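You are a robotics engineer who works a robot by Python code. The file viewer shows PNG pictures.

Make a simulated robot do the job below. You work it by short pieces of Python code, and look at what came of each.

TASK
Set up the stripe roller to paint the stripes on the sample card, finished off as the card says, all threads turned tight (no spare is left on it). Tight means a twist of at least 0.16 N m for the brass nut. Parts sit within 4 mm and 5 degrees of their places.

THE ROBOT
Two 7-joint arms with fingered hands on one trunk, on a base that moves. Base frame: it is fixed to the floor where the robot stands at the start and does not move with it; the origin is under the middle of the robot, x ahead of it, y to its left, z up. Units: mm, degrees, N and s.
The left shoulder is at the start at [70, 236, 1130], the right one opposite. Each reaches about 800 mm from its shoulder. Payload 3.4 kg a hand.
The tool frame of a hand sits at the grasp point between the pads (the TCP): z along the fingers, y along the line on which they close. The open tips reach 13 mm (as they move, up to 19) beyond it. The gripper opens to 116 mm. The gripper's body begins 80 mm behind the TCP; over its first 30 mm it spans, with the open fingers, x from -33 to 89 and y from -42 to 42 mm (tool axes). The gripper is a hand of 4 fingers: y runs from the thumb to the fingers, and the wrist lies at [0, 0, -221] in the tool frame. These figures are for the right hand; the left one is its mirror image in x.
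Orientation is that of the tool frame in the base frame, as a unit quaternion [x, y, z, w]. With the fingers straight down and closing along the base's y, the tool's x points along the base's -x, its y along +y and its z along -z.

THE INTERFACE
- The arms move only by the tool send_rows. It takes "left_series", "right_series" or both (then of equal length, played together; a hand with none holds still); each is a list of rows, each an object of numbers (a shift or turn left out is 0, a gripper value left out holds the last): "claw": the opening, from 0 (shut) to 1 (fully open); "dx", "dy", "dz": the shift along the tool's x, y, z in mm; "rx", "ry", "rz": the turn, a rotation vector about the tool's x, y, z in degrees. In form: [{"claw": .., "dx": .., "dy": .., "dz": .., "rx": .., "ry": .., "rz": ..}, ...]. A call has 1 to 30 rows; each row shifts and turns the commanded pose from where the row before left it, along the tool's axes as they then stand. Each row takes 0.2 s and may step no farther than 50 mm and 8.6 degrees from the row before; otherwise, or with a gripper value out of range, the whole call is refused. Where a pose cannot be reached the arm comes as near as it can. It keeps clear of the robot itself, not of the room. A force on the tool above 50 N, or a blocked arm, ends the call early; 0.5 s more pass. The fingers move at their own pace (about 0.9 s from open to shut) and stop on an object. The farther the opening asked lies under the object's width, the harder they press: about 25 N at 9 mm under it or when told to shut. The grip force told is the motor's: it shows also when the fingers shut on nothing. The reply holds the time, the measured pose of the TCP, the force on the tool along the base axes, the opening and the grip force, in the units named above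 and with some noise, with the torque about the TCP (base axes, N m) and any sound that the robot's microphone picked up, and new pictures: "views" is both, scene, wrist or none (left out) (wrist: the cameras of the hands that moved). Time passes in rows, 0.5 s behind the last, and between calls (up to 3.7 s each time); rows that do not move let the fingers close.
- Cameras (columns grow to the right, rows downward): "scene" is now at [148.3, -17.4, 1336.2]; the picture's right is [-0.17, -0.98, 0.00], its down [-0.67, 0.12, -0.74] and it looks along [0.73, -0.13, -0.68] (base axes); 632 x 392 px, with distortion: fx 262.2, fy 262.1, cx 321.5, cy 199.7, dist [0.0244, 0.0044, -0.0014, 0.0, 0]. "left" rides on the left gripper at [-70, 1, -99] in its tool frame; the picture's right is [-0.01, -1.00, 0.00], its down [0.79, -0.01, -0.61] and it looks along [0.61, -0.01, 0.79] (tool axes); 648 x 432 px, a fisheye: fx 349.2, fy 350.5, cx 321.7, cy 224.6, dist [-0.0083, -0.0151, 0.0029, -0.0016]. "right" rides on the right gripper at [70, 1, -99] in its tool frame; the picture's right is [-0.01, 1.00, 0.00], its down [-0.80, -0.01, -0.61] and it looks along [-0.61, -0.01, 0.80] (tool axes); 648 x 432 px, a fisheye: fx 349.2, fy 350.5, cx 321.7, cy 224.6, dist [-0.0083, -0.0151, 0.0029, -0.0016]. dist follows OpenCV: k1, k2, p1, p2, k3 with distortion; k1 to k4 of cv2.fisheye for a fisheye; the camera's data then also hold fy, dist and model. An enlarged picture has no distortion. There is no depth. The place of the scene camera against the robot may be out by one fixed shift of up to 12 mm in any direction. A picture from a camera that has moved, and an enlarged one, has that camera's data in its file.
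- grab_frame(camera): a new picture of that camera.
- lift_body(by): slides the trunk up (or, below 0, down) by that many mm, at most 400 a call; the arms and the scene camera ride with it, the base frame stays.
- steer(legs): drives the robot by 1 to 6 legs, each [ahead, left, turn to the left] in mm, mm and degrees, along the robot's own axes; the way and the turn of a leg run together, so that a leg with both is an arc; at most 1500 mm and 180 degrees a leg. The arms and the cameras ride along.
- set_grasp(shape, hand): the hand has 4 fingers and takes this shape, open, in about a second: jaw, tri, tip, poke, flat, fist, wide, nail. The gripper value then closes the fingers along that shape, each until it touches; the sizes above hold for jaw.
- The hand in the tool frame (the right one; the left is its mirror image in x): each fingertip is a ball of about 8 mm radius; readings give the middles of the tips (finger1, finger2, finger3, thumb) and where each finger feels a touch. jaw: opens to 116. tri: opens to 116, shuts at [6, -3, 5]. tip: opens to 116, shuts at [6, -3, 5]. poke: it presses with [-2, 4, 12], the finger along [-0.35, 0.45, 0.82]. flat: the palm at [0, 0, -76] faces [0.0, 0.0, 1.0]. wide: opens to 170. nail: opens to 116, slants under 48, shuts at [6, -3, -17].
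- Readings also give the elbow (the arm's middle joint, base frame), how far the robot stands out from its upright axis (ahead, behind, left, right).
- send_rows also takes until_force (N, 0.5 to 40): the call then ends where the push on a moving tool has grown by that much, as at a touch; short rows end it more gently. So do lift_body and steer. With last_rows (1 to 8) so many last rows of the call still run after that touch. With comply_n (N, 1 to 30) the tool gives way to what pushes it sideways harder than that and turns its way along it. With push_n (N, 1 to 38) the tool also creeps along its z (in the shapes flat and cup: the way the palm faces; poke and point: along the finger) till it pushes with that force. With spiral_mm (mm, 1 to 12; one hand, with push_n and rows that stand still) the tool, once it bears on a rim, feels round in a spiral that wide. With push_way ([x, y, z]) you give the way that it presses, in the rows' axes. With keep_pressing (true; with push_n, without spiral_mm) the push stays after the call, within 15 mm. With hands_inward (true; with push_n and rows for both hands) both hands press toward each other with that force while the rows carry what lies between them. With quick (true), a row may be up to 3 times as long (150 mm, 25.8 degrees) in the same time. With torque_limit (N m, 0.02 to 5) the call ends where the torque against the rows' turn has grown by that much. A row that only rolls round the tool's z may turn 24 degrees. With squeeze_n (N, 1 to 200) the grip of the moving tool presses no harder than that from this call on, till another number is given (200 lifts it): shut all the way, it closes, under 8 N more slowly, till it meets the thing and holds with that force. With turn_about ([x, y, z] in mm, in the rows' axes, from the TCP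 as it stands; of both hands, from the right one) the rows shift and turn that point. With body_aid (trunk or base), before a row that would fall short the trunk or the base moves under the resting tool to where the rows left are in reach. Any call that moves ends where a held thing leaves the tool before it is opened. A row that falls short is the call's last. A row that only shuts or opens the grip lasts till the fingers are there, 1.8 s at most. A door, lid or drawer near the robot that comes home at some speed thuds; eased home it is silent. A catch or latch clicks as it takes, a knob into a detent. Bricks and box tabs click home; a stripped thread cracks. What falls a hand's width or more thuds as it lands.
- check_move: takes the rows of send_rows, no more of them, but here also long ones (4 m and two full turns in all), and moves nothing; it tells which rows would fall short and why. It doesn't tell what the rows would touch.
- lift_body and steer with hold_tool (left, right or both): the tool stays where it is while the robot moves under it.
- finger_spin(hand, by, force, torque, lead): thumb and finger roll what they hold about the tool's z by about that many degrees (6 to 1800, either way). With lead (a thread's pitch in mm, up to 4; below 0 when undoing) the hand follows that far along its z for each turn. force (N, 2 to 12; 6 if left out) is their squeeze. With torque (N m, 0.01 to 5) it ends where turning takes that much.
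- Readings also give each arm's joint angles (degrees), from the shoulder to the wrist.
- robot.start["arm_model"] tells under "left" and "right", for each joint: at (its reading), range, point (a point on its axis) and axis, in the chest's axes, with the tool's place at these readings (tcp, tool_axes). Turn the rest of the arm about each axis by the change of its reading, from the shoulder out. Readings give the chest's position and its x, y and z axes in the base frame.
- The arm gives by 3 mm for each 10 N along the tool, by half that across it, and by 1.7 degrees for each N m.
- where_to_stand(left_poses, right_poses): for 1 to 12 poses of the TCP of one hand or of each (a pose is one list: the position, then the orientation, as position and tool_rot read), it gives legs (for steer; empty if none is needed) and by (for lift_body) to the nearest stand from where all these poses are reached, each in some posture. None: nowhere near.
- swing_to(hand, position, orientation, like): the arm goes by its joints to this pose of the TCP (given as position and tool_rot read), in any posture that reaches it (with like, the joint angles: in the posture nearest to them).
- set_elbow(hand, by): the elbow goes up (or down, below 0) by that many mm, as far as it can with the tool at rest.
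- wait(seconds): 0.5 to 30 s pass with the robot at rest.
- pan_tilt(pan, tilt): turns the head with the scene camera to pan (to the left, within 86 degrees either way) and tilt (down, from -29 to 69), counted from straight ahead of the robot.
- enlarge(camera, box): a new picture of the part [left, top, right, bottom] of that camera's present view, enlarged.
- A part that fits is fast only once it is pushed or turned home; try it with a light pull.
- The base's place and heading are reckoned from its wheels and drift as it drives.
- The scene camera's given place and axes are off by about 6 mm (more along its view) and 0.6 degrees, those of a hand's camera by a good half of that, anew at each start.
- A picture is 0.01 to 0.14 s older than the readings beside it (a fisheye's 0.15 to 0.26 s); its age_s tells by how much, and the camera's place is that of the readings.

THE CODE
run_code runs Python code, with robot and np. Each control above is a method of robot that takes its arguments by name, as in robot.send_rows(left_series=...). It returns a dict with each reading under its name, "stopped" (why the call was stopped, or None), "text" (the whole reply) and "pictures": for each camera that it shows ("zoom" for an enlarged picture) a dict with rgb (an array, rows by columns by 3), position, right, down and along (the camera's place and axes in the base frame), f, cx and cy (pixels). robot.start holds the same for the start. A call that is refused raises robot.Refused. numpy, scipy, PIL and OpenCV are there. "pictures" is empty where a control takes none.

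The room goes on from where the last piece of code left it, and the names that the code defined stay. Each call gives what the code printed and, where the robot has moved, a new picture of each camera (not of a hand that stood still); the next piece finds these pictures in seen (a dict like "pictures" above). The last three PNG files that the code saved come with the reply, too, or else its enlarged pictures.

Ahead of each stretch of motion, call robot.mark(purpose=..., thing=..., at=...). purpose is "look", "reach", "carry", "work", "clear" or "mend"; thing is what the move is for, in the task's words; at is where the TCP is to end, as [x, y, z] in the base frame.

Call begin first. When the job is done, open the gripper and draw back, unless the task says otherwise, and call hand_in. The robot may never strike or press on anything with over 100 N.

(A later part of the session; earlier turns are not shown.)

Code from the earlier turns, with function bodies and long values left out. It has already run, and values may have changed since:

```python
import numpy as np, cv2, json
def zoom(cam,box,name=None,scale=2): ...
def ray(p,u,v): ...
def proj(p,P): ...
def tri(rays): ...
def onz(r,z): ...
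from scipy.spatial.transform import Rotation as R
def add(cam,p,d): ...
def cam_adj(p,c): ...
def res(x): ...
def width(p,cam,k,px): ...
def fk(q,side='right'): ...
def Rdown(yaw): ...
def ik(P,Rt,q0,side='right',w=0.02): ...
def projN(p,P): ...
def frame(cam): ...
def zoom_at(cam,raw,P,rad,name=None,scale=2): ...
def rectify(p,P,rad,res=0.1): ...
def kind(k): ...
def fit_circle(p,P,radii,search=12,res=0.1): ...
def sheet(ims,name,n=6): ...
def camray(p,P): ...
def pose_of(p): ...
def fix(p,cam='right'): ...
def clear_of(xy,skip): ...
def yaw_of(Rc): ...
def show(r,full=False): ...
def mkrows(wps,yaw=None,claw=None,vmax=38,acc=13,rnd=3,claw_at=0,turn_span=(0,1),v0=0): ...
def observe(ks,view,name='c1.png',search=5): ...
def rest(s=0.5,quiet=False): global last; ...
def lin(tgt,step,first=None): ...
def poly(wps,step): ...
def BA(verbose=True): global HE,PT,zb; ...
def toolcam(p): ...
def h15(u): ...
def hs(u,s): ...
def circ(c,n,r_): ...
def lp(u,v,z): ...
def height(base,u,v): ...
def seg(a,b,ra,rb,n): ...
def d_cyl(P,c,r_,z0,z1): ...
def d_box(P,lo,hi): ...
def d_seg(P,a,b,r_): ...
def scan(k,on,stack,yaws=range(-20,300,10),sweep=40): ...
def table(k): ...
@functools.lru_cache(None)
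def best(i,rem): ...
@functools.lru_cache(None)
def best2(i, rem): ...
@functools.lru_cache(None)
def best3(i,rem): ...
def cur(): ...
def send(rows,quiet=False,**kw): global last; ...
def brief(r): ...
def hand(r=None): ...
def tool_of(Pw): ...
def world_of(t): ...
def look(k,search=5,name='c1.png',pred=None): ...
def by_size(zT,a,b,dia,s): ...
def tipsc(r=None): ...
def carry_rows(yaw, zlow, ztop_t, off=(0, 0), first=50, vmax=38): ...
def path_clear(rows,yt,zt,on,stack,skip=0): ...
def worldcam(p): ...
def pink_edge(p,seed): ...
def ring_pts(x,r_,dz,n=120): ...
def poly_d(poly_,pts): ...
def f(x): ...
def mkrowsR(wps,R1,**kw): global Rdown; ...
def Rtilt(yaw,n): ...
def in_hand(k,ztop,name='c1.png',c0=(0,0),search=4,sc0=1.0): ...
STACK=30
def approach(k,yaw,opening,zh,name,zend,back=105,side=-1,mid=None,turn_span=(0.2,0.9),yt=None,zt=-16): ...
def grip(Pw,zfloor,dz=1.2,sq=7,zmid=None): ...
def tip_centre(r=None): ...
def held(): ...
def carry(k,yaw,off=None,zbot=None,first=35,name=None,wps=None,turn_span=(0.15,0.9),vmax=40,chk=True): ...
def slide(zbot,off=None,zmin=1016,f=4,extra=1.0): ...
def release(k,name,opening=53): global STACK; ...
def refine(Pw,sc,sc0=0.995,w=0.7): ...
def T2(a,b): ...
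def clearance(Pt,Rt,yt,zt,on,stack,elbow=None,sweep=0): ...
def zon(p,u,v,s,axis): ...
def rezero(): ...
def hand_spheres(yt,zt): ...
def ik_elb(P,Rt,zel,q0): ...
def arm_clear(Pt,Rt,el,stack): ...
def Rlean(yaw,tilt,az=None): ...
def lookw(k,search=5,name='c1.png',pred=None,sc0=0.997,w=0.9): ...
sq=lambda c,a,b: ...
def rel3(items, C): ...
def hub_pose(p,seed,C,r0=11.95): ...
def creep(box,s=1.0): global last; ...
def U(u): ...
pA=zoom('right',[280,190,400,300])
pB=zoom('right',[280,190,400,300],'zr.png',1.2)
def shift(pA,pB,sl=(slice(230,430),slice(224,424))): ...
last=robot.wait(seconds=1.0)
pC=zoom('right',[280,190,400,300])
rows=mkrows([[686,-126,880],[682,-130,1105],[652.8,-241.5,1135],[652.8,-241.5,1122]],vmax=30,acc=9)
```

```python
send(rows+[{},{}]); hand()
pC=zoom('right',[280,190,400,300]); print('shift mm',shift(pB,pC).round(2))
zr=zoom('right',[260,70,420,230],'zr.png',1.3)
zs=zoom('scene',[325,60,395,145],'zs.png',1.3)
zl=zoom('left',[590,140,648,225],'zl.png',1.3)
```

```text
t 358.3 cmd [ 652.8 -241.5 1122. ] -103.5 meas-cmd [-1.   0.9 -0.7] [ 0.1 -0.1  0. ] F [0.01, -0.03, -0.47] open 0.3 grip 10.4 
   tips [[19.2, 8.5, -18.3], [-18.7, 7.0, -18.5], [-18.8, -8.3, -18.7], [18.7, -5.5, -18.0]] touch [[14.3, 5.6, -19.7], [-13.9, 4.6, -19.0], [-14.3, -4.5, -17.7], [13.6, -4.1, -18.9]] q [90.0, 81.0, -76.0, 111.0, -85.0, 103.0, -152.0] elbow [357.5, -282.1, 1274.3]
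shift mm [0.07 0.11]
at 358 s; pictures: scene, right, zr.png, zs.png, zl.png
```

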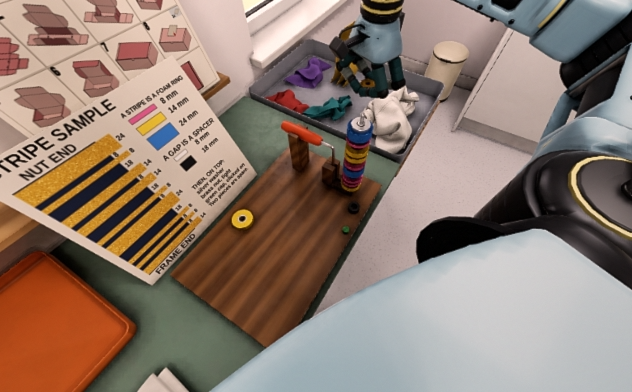

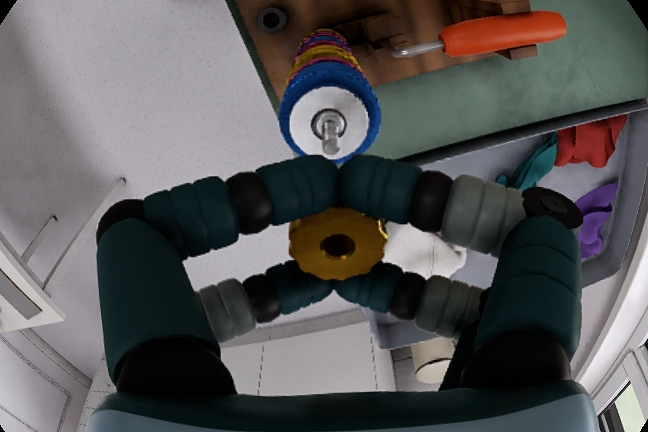

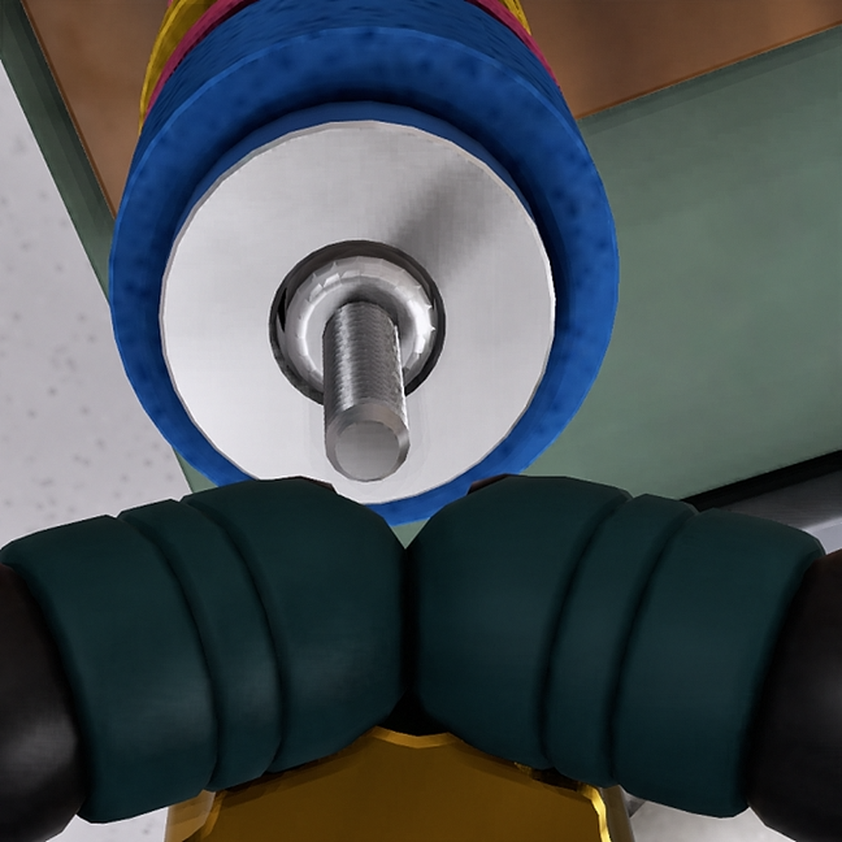

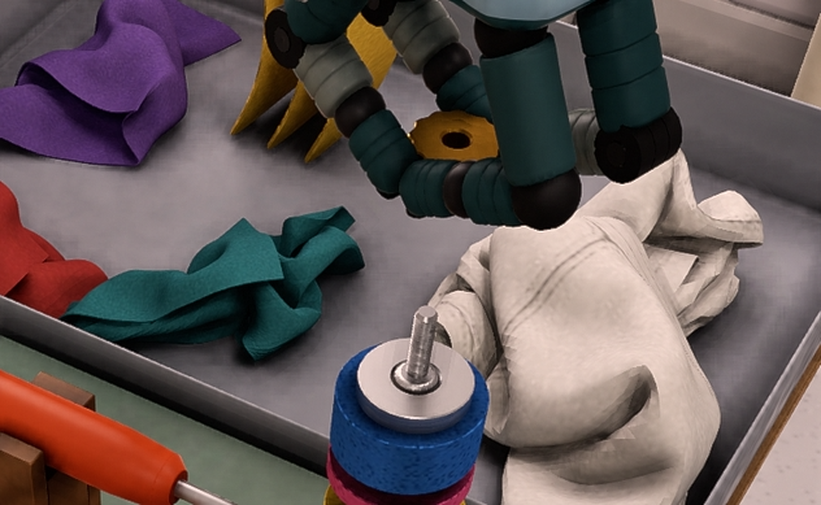

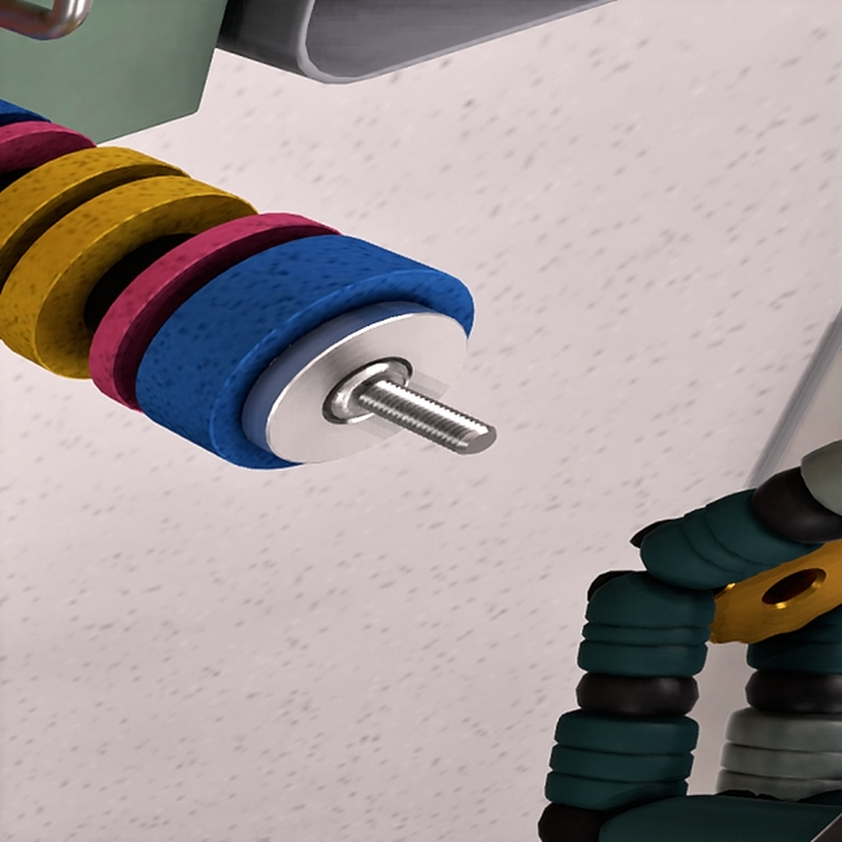

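```python
def uu(a,b,s): return ((a+0.5)/s-0.5,(b+0.5)/s-0.5)
def relN(items,C):
    rays=[]
    for (pa,a),(pb,b) in items:
        o_,da=ray(pa,*a); _,db=ray(pb,*b); dist=np.linalg.norm(np.array(C)-o_); rays.append((np.array(C)-da*dist,db))
    P,e=tri(rays); return P-C,e
wr=worldcam(zr); wc=worldcam(pC)
for z in (1076,1077,1078,1079): print(z,onz(ray(wr,*uu(367,447,1.3)),z).round(2))
for z in (1049,1050): print('washer',z,onz(ray(wr,*uu(358,312,1.3)),z).round(2),'shoulder',onz(ray(wr,*uu(360,320,1.3)),z).round(2))
for z in (1143,1143.6,1144.5): print('nut',z,onz(ray(wc,309,331),z).round(2))
C=onz(ray(wr,*uu(367,447,1.3)),1077.5)
its=[((wr,uu(367,447,1.3)),(wc,(309,331))),((zs,uu(426,312,1.3)),(zs,uu(456,140,1.3))),((zl,uu(483,439,1.3)),(zl,uu(794,588,1.3)))]
print(relN(its,C)); print(relN(its[1:],C)); print(relN(its[:2],C)); print(relN([its[0],its[2]],C))
# direction of the stud as the two side cameras see it: washer centre -> tip
its2=[((wr,uu(367,447,1.3)),(wr,uu(360,320,1.3))),((zs,uu(426,312,1.3)),(zs,uu(416,374,1.3))),((zl,uu(483,439,1.3)),(zl,uu(368,391,1.3)))]
print('tip->shoulder',relN(its2,C))
zl2=zoom('left',[608,168,632,192],'zl2.png',1.3)
```

```text
1076 [ 652.39 -243.16 1076.  ]
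1077 [ 652.48 -242.69 1077.  ]
1078 [ 652.56 -242.22 1078.  ]
1079 [ 652.64 -241.75 1079.  ]
washer 1049 [ 652.74 -240.52 1049.  ] shoulder [ 652.75 -241.42 1049.  ]
washer 1050 [ 652.81 -240.14 1050.  ] shoulder [ 652.82 -241.04 1050.  ]
nut 1143 [ 652.57 -243.77 1143.  ]
nut 1143.6 [ 652.66 -243.24 1143.6 ]
nut 1144.5 [ 652.8  -242.45 1144.5 ]
(array([-0.34929   , -0.18277968, 66.27888327]), [0.6462599890281929, 0.4216590692860539, 0.40673015724984896])
(array([-0.67658796,  0.11221065, 66.30252562]), [0.20133970593430525, 0.20133970593427453])
(array([ 6.37678687e-02, -1.51262385e+00,  6.50262746e+01]), [0.17309380637421995, 0.1730938063742629])
(array([ 0.20800388,  0.71784707, 67.33425114]), [0.35373169020739437, 0.35373169020739753])
tip->shoulder (array([ -0.11589078,   1.26992692, -27.1536371 ]), [0.5030843993249164, 0.738816356148618, 0.41345480872960616])
at 358 s; pictures: zl2.png
```

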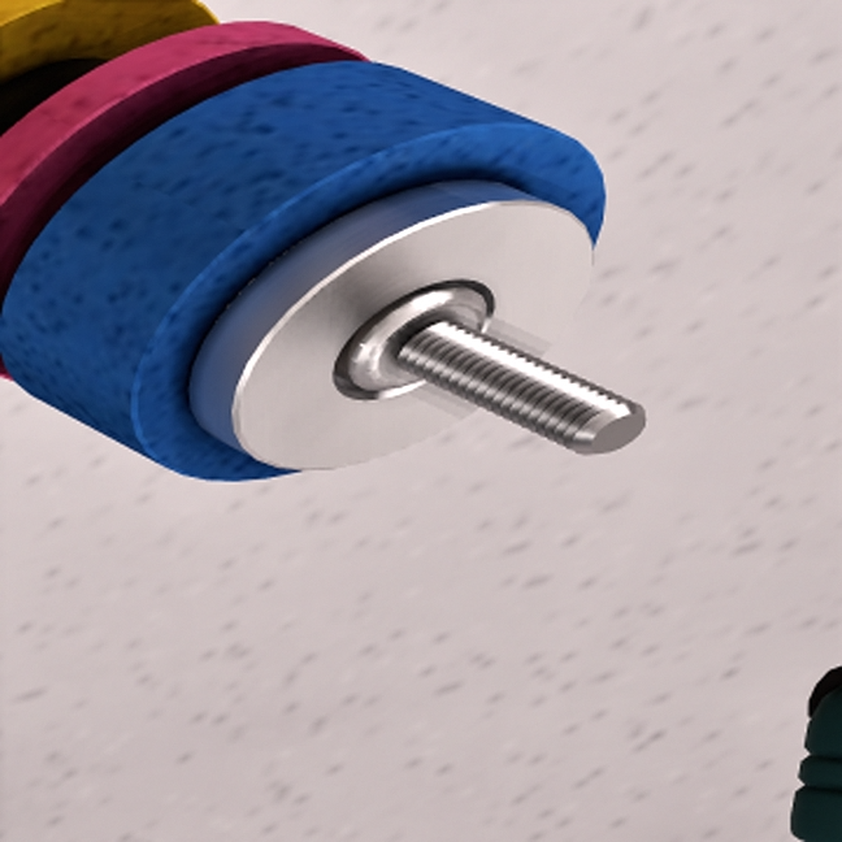

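```python
rows=mkrows([[653.1,-241.3,1074]],vmax=14,acc=5)
send(rows+[{},{}]); hand()
zr=zoom('right',[260,110,420,290],'zr.png',1.3)
zs=zoom('scene',[340,85,390,135],'zs.png',1.3)
zl=zoom('left',[606,165,646,205],'zl.png',1.3)
```

```text
t 360.2 cmd [ 653.1 -241.3 1074. ] -103.5 meas-cmd [-1.6  1.8 -0.7] [ 0.1 -0.1  0. ] F [0.43, 0.16, -0.96] open 0.3 grip 9.8 
   tips [[19.4, 7.0, -18.9], [-18.7, 7.0, -18.5], [-18.8, -8.3, -18.7], [19.2, -5.3, -18.9]] touch [[13.4, 5.5, -19.3], [-14.2, 4.9, -18.9], [-13.5, -4.8, -18.2], [14.0, -4.1, -18.9]] q [85.0, 83.0, -79.0, 113.0, -88.0, 95.0, -153.0] elbow [347.9, -283.2, 1267.9]
at 360 s; pictures: scene, right, zr.png, zs.png, zl.png
```

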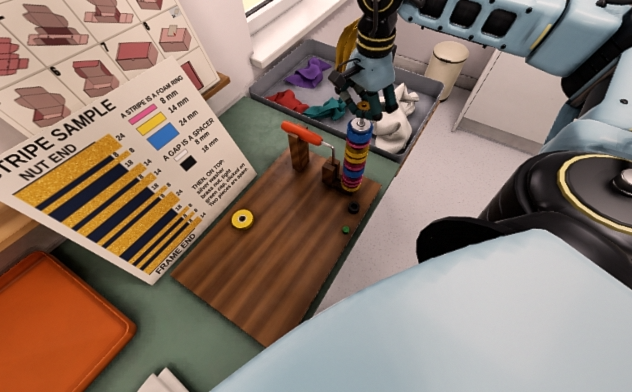

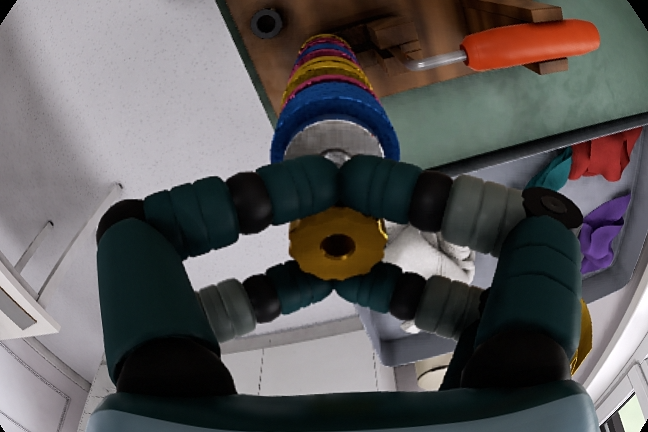

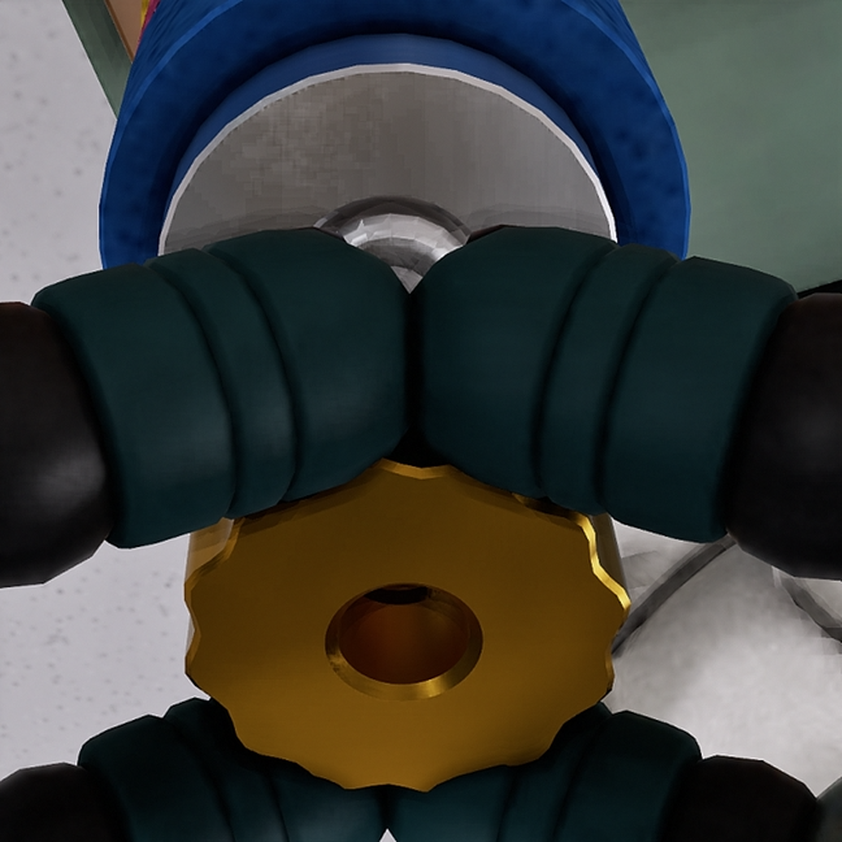

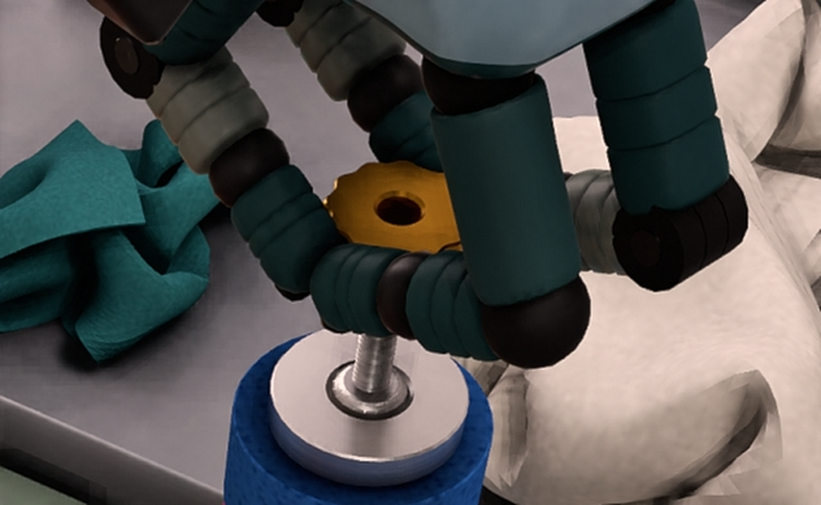

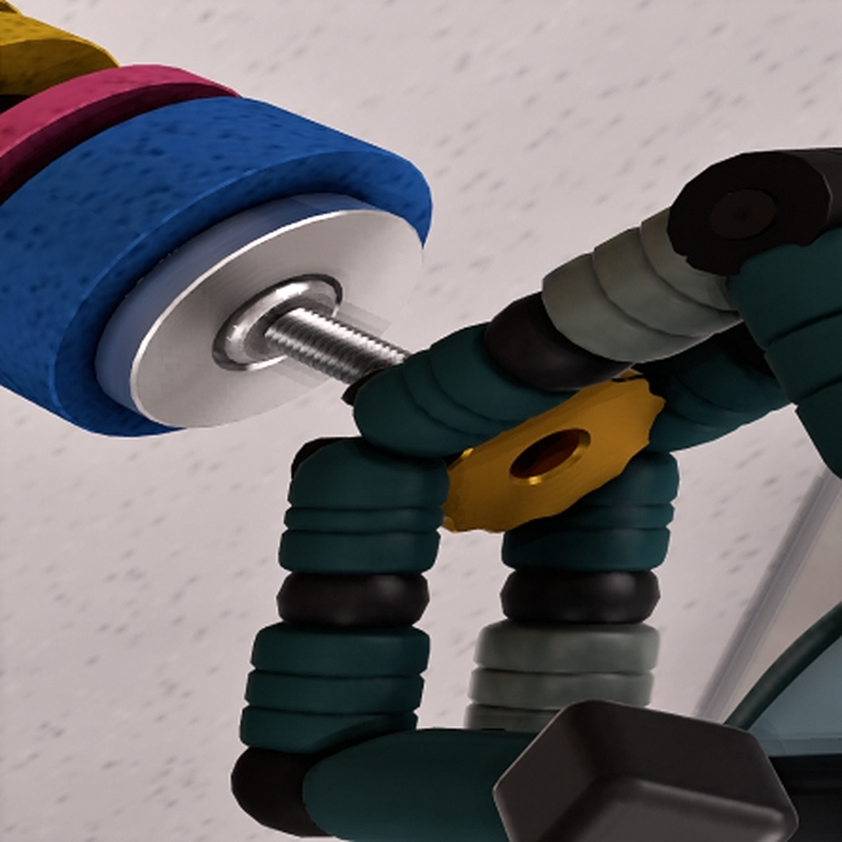

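```python
old=its
new=[(old[1][0],(zs,uu(400,207,1.3))),(old[2][0],(zl,uu(550,457,1.3)))]
print('nut-tip (old rays)',relN(new,C))
W0=C+[0,0,-28]
print('tip-washer old',relN([((old[1][0][0],uu(416,374,1.3)),old[1][0]),((old[2][0][0],uu(368,391,1.3)),old[2][0])],W0))
print('nut-washer new',relN([((zs,uu(369,389,1.3)),(zs,uu(400,207,1.3))),((zl,uu(279,323,1.3)),(zl,uu(550,457,1.3)))],W0))
wr=worldcam(zr)
# washer rim seen by the hand camera
def circ(P):
    A=np.c_[2*P[:,:2],np.ones(len(P))]; s_=np.linalg.lstsq(A,(P[:,:2]**2).sum(1),rcond=None)[0]; return s_[:2],np.sqrt(s_[2]+s_[0]**2+s_[1]**2)
for z in (1049,1050):
    print(z,circ(np.array([onz(ray(wr,*uu(a,b,1.3)),z) for a,b in ((160,250),(175,190),(225,122),(300,78),(390,63),(480,83),(548,125),(595,185),(616,238))])))
    print(' old',circ(np.array([onz(ray(old[0][0][0],*uu(a,b,1.3)),z) for a,b in ((160,312),(175,240),(230,160),(300,126),(360,120),(440,139),(505,185),(545,260),(554,312),(530,410),(190,410))])))
print('nut',onz(ray(wr,*uu(404,640,1.3)),1074+21.8).round(2))
```

```text
nut-tip (old rays) (array([-1.24105938,  1.41212901, 19.18297029]), [0.12096416495164103, 0.12096416495188705])
tip-washer old (array([ 0.4132847 , -0.94359154, 27.33079086]), [0.5006535616859756, 0.5006535616859287])
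nut-washer new (array([-0.52127728,  0.61618993, 47.17427511]), [0.03673505478254959, 0.03673505478254058])
1049 (array([ 653.42831827, -241.67813856]), np.float64(20.63514947330411))
 old (array([ 652.29079785, -241.89109776]), np.float64(20.961776084918586))
1050 (array([ 653.5198802 , -241.14053577]), np.float64(20.469556177201945))
 old (array([ 652.36174272, -241.50292043]), np.float64(20.840340510676704))
nut [ 653.02 -242.73 1095.8 ]
at 360 s; pictures: none, as the robot has not moved
```

```python
send(poly([[654.2,-242.0,1072.0],[654.2,-242.0,1058]],1.5),until_force=3); hand()
last=robot.wait(seconds=0.5); print(last['right_position'],last['right_mean force'],last['right_ft_torque'],last.get('sound'))
zr=zoom('right',[260,110,420,290],'zr.png',1.3)
zs=zoom('scene',[340,85,390,135],'zs.png',1.3)
zl=zoom('left',[606,165,646,205],'zl.png',1.3)
```

```text
t 363.2 cmd [ 654.2 -242.  1058. ] -103.5 meas-cmd [-2.   2.5 -1. ] [ 0.1 -0.1  0. ] F [0.0, 0.1, -1.4] open 0.3 grip 9.9 
   tips [[19.4, 7.0, -18.9], [-18.7, 7.0, -18.5], [-18.8, -8.3, -18.7], [19.2, -5.3, -18.9]] touch [[13.9, 4.7, -18.9], [-14.5, 3.6, -19.3], [-14.6, -5.6, -18.3], [14.0, -3.9, -18.5]] q [83.0, 83.0, -80.0, 113.0, -90.0, 93.0, -153.0] elbow [346.4, -281.7, 1262.9]
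[652.2, -239.4, 1056.9] [0.15, -0.04, -0.48] [0.0, -0.02, 0.02] None
at 364 s; pictures: scene, right, zr.png, zs.png, zl.png
```

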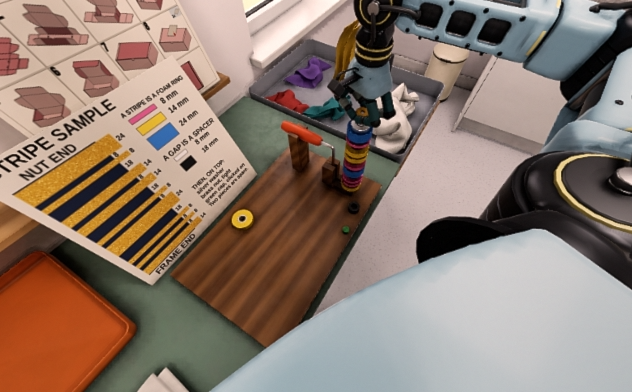

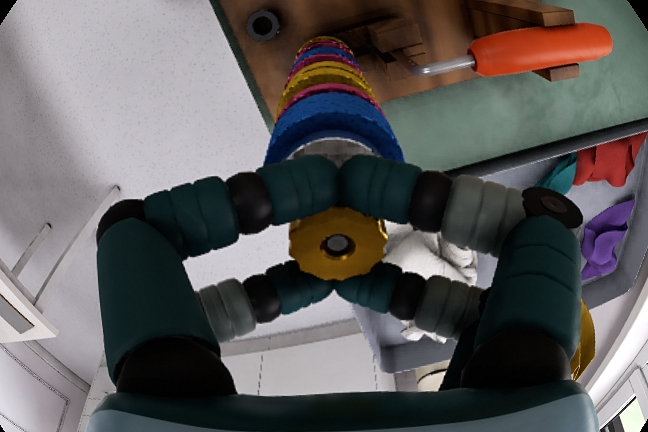

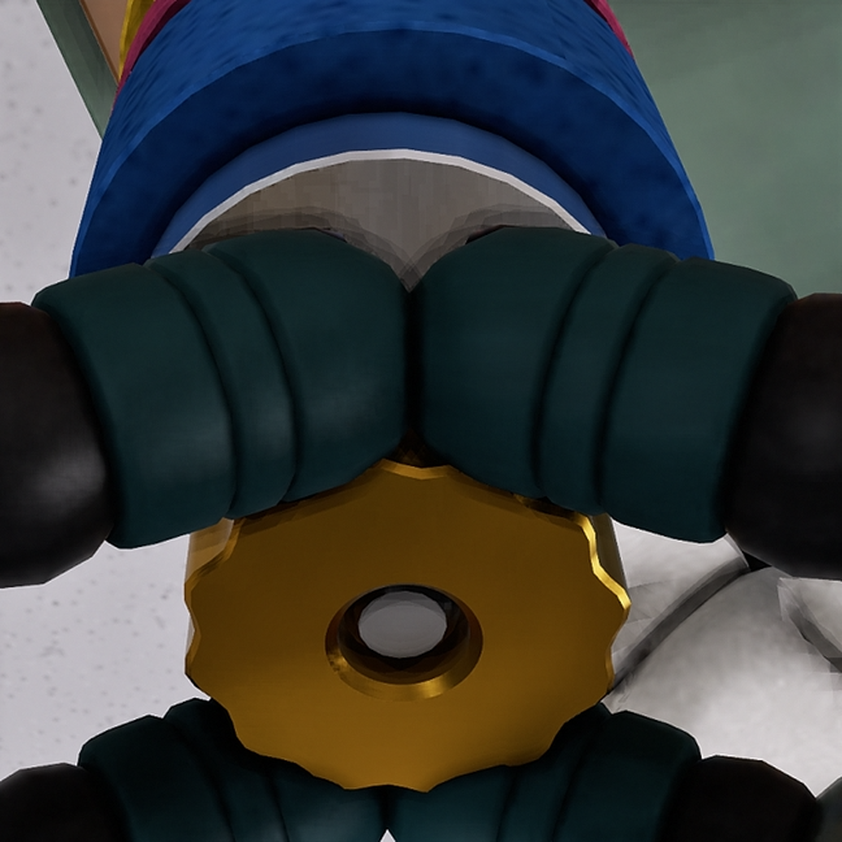

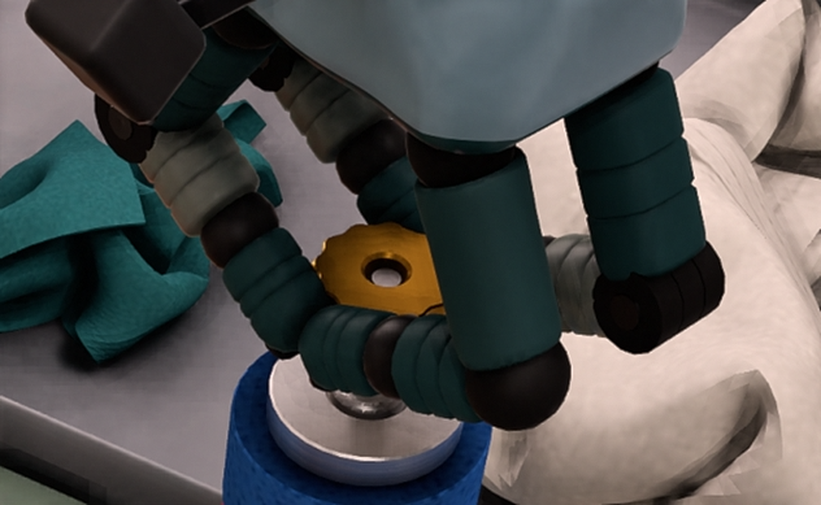

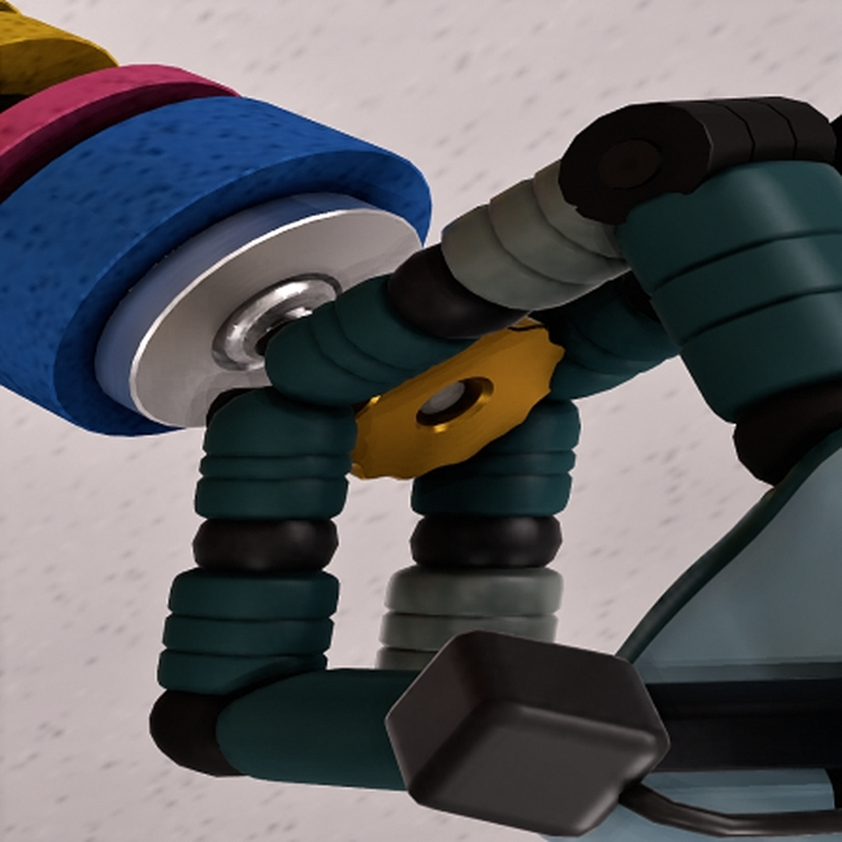

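```python
send(poly([[654.2,-242.0,1040]],1.5),until_force=2.5); hand()
last=robot.wait(seconds=0.5); print(last['right_position'],last['right_mean force'],last['right_ft_torque'],last.get('sound'))
zr=zoom('right',[260,110,420,290],'zr.png',1.3)
zs=zoom('scene',[340,85,390,135],'zs.png',1.3)
zl=zoom('left',[606,165,646,205],'zl.png',1.3)
```

```text
t 366.1 cmd [ 654.2 -242.  1048.1] -103.5 meas-cmd [-2.2  2.   0. ] [ 0.1 -0.1  0. ] F [-0.1, 0.4, 1.0] open 0.3 grip 10.1 | STOP stopped in row 10 (right hand): the force on the tool changed by as mu
   tips [[19.4, 7.0, -18.9], [-18.7, 7.0, -18.5], [-19.0, -6.7, -19.3], [19.2, -5.3, -18.9]] touch [[14.4, 5.0, -19.3], [-14.9, 4.2, -18.9], [-13.5, -4.1, -18.5], [13.8, -4.3, -18.6]] q [82.0, 83.0, -80.0, 113.0, -91.0, 91.0, -153.0] elbow [347.5, -278.8, 1261.0]
[652.7, -240.9, 1047.7] [-1.21, -0.24, -0.34] [0.04, -0.03, 0.02] None
at 367 s; pictures: scene, right, zr.png, zs.png, zl.png
```

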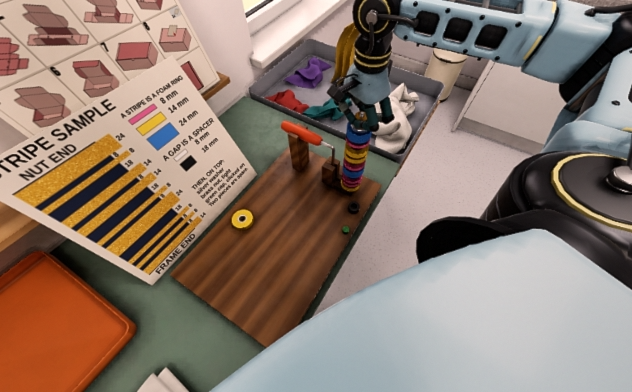

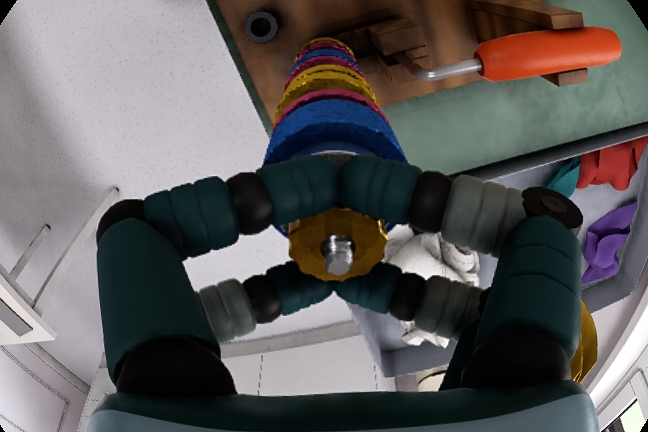

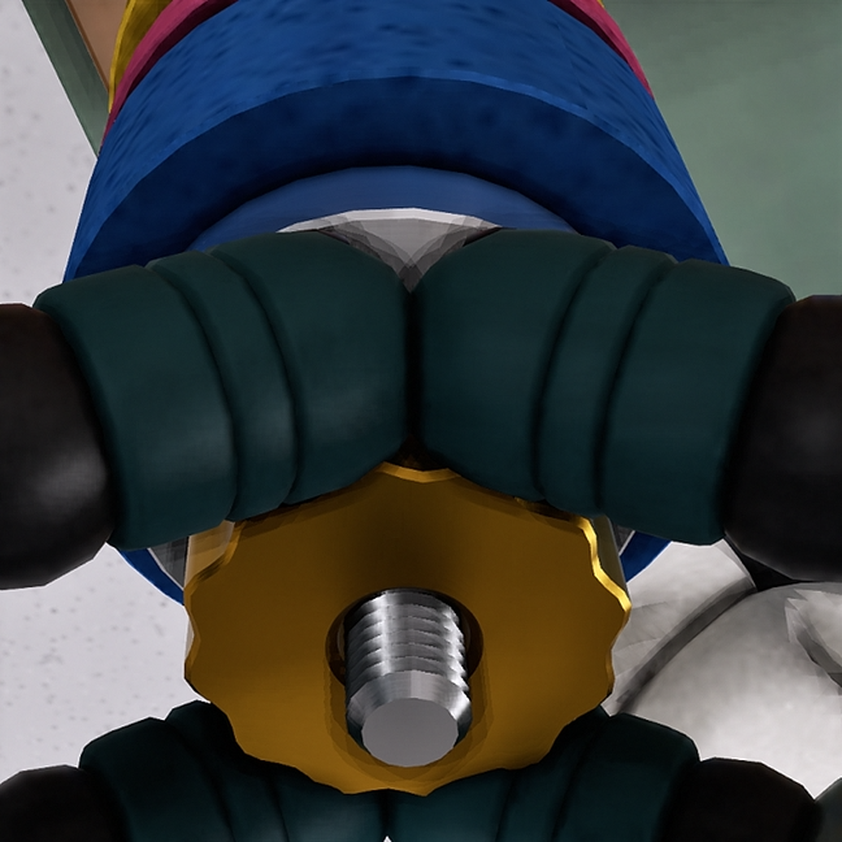

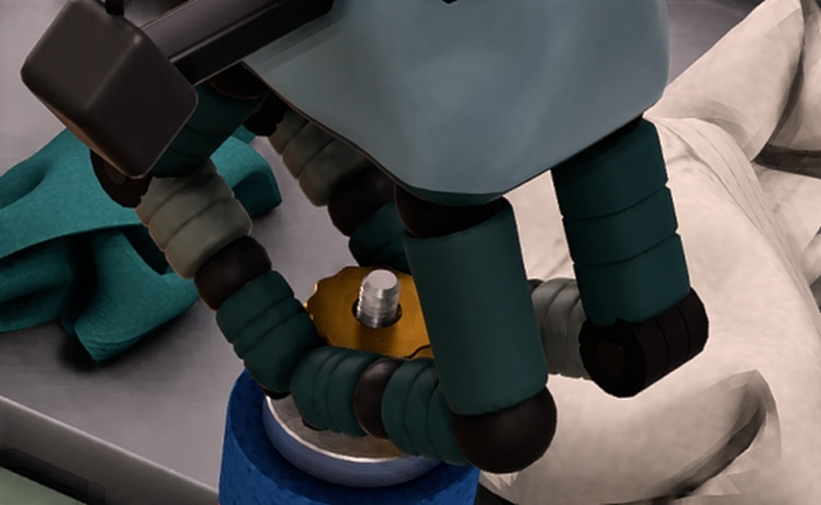

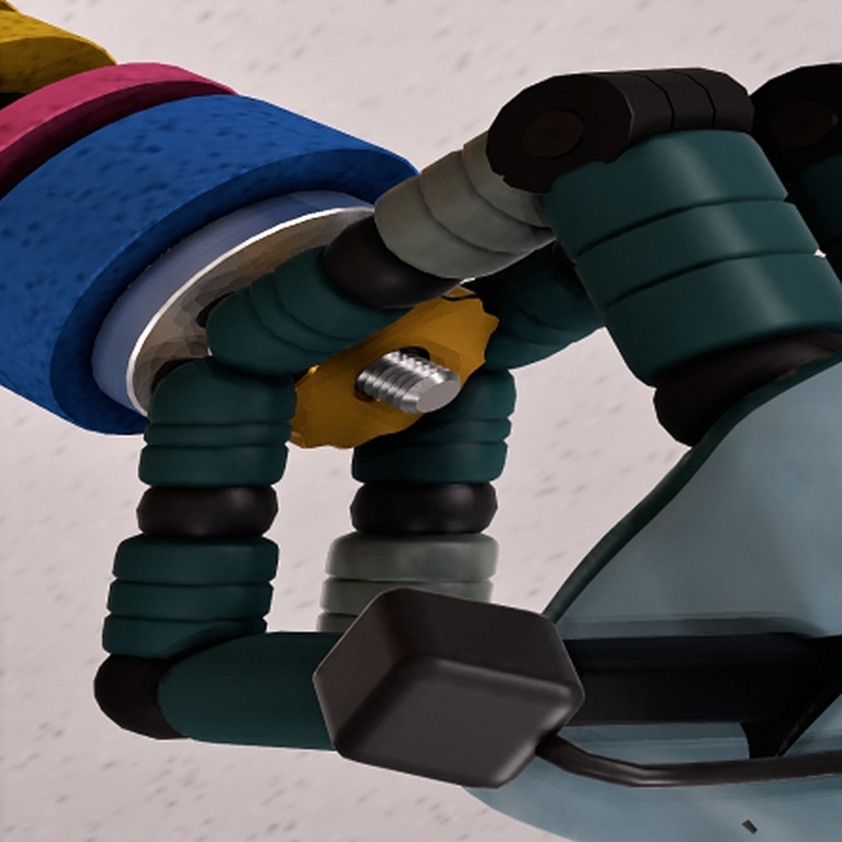

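```python
robot.mark(purpose='work',thing='brass nut',at=[653.6,-242.0,1042.0])
def turnrows(total,dz=0.,first=None,mx=23.5):
    n=int(np.ceil(abs(total)/mx))+1; w=np.ones(n); w[0]=w[-1]=0.5; w/=w.sum()
    return [dict(rz=float(total*a),dz=float(dz*a)) for a in w]
def tq(r=None):
    r=r or last; print('   F',r.get('right_mean force') or r['right_wrist_force'],'T',r['right_ft_torque'],'j7',r['right_joint angles'][6],'sound',r.get('sound'),'stop',r['stopped'])
rows=poly([[653.7,-242.0,1047.3]],2)+turnrows(316,dz=1.2)+[{},{}]
send(rows,torque_limit=0.12); hand(); tq()
zr=zoom('right',[280,190,400,300],'zr.png',1.2)
zs=zoom('scene',[340,85,390,135],'zs.png',1.3)
zl=zoom('left',[606,165,646,205],'zl.png',1.3)
```

```text
t 370.4 cmd [ 653.7 -242.  1046.1] -59.5 meas-cmd [-1.3  2.6  0.5] [-0.1 -0.4 -0.1] F [-0.99, 0.05, 2.03] open 0.3 grip 9.9 
   tips [[19.4, 7.0, -18.9], [-18.7, 7.0, -18.5], [-19.0, -6.7, -19.3], [19.2, -5.3, -18.9]] touch [[14.3, 5.1, -18.7], [-12.7, 4.0, -19.0], [-13.5, -4.8, -19.0], [14.3, -3.5, -18.2]] q [78.0, 83.0, -76.0, 113.0, -91.0, 91.0, 163.0] elbow [347.8, -281.7, 1258.8]
   F [-0.99, 0.05, 2.03] T [-0.03, -0.04, 0.04] j7 163.4 sound None stop None
at 370 s; pictures: scene, right, zr.png, zs.png, zl.png
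```

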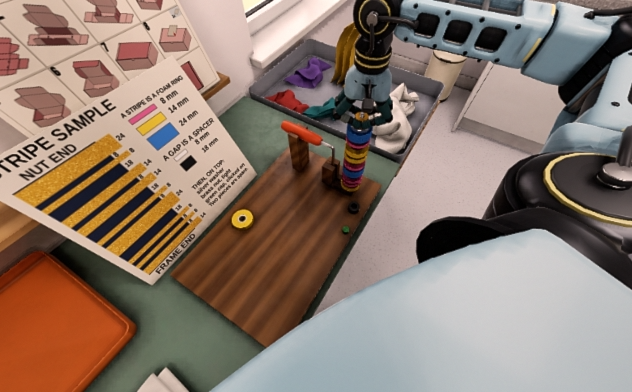

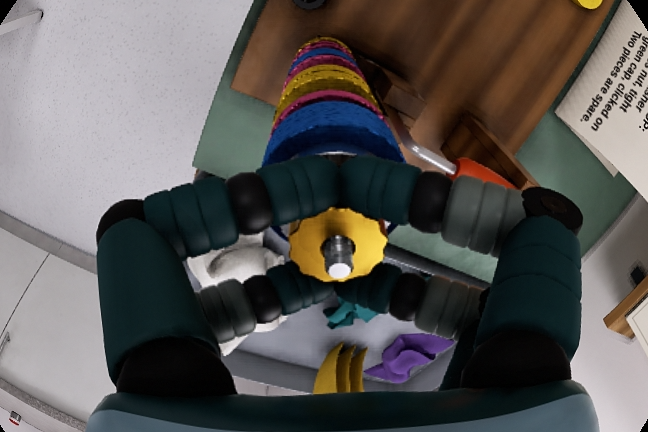

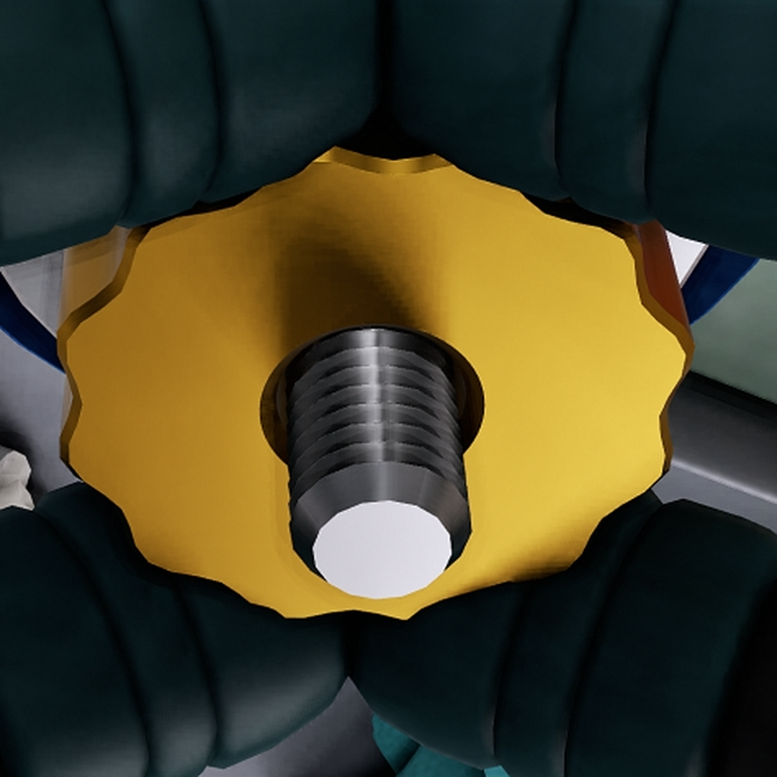

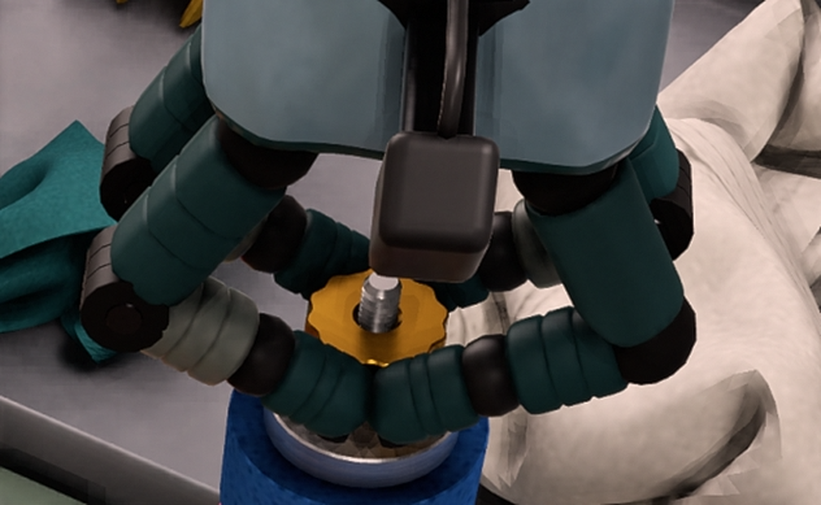

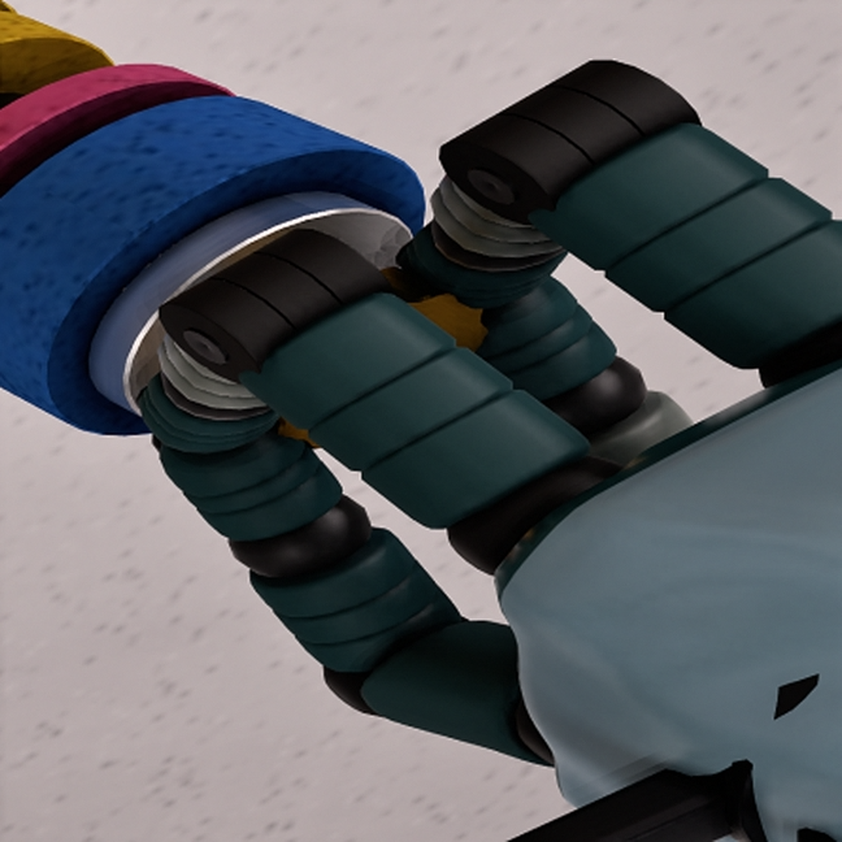

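```python
def protr(p,tip,hole):
    q=toolcam(p); a=ray(q,*tip); b=ray(q,*hole); out=[]
    for o,d in (a,b):
        t=(-1.4-o[0])/d[0]; out.append(o+t*d)
    return (out[0][2]-out[1][2]).round(2),out[1].round(2)
zb=zoom('right',[260,110,420,290])
print('before',protr(zb,uu(410,732,1.3),uu(405,645,1.3)))
print('now',protr(zr,uu(382,549,1.2),uu(372,405,1.2)))
```

```text
before (np.float64(8.17), array([-1.4 , -0.3 , 22.31]))
now (np.float64(9.4), array([-1.4 , -0.28, 22.51]))
at 370 s; pictures: 545_zoom.png
```

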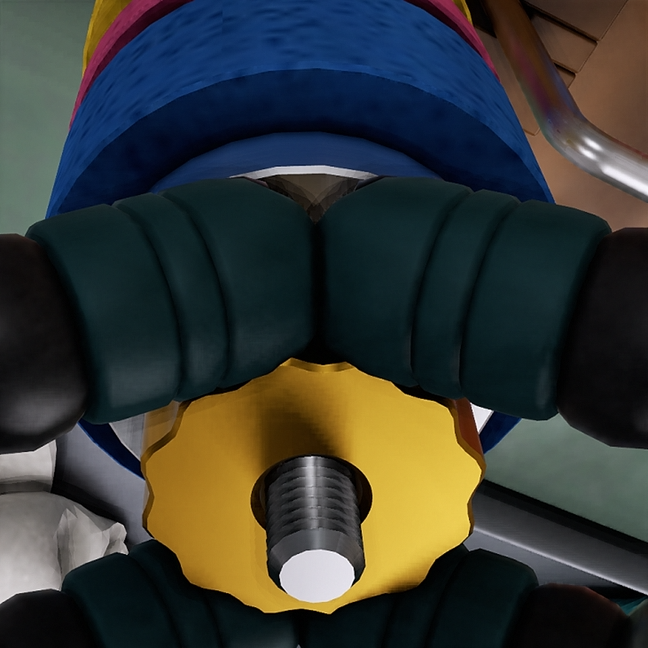

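```python
def rewind(total,dw=(0,0,0),up=1.5,op=20):
    send([dict(claw=op/116,dz=-up)],quiet=True) if False else None
    rows=[dict(claw=op/116)]
    tr=turnrows(-total); P,Rc=cur(); dw=np.array(dw,float)+[0,0,up]
    for i,r_ in enumerate(tr):
        if i<3:
            d=Rc.inv().apply(dw/3); r_.update(dx=float(d[0]),dy=float(d[1]),dz=float(d[2]))
        Rc=Rc*R.from_rotvec([0,0,np.radians(r_['rz'])])
    return rows+tr
send(rewind(326,dw=(-0.8,0,0),up=1.3)+[{},dict(claw=0)]); hand(); tq()
z0=zoom('right',[280,190,400,300],'z0.png',1.2)
```

```text
t 376.0 cmd [ 652.9 -242.  1047.4] -93.5 meas-cmd [-1.1  2.  -1.8] [ 0.5 -0.2  0. ] F [0.44, 0.04, 0.12] open 2.2 grip 9.2 
   tips [[18.7, 7.9, -17.1], [-18.6, 10.0, -17.6], [-18.5, -7.9, -16.4], [18.7, -9.4, -17.3]] touch [[13.2, 6.0, -17.4], [-13.8, 6.1, -18.7], [-12.9, -5.1, -17.2], [13.3, -5.6, -17.7]] q [75.0, 83.0, -74.0, 113.0, -91.0, 91.0, -163.0] elbow [347.0, -282.9, 1258.9]
   F [0.44, 0.04, 0.12] T [-0.01, 0.01, 0.05] j7 -163.2 sound None stop None
at 376 s; pictures: scene, right, z0.png
```

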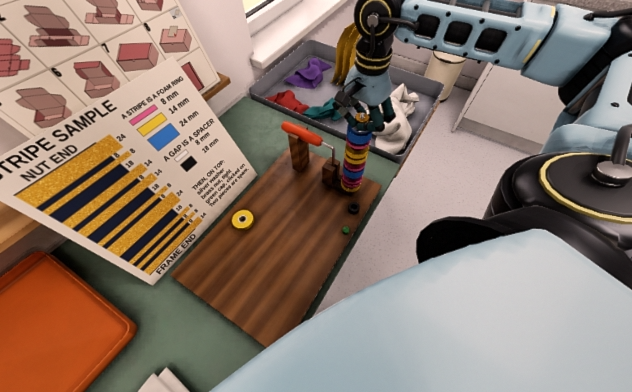

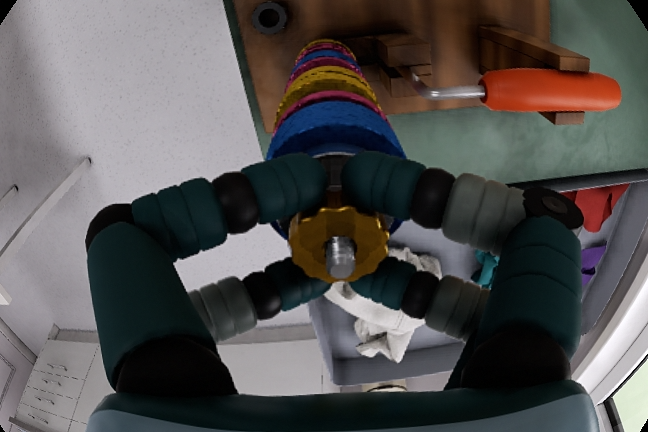

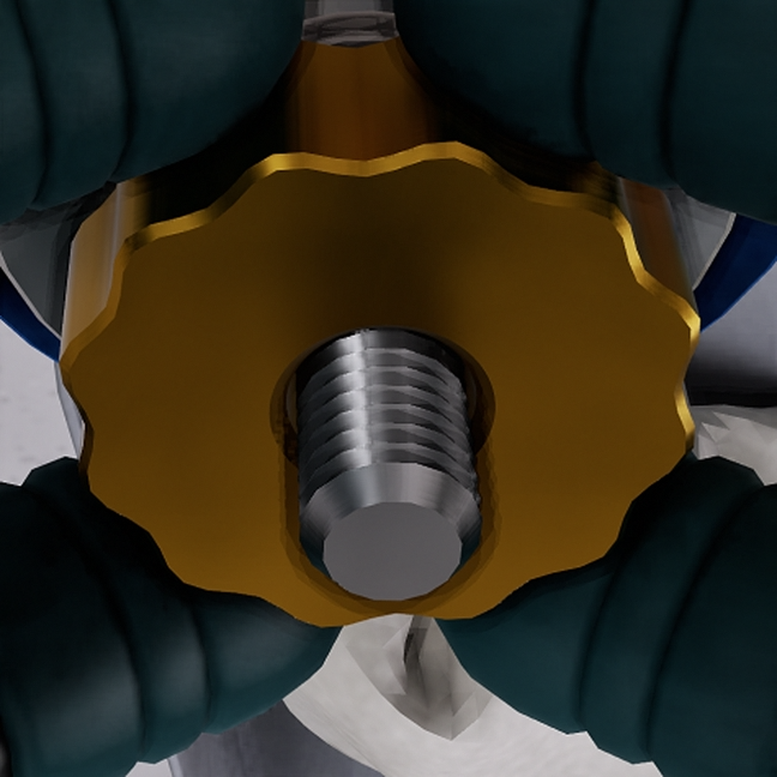

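```python
send(turnrows(326,dz=1.0)+[{},{}],torque_limit=0.1); hand(); tq()
zr=zoom('right',[280,190,400,300],'zr.png',1.2)
print('start',protr(z0,uu(392,551,1.2),uu(383,406,1.2)))
```

```text
t 380.4 cmd [ 652.9 -242.  1046.4] -59.5 meas-cmd [-0.6  2.3 -2. ] [-0.1  0.1 -0.1] F [-0.33, 0.03, 0.06] open 0.6 grip 10.2 
   tips [[18.7, 7.6, -18.7], [-19.8, 9.6, -18.5], [-20.0, -6.9, -18.4], [19.2, -6.6, -18.7]] touch [[14.0, 5.0, -17.6], [-13.7, 4.9, -17.8], [-13.8, -3.8, -18.1], [13.3, -4.2, -18.1]] q [72.0, 83.0, -71.0, 113.0, -92.0, 92.0, 164.0] elbow [347.7, -285.0, 1260.1]
   F [-0.33, 0.03, 0.06] T [0.03, -0.04, -0.01] j7 163.5 sound None stop None
start (np.float64(9.45), array([-1.4 , -0.8 , 22.59]))
at 380 s; pictures: scene, right, zr.png
```

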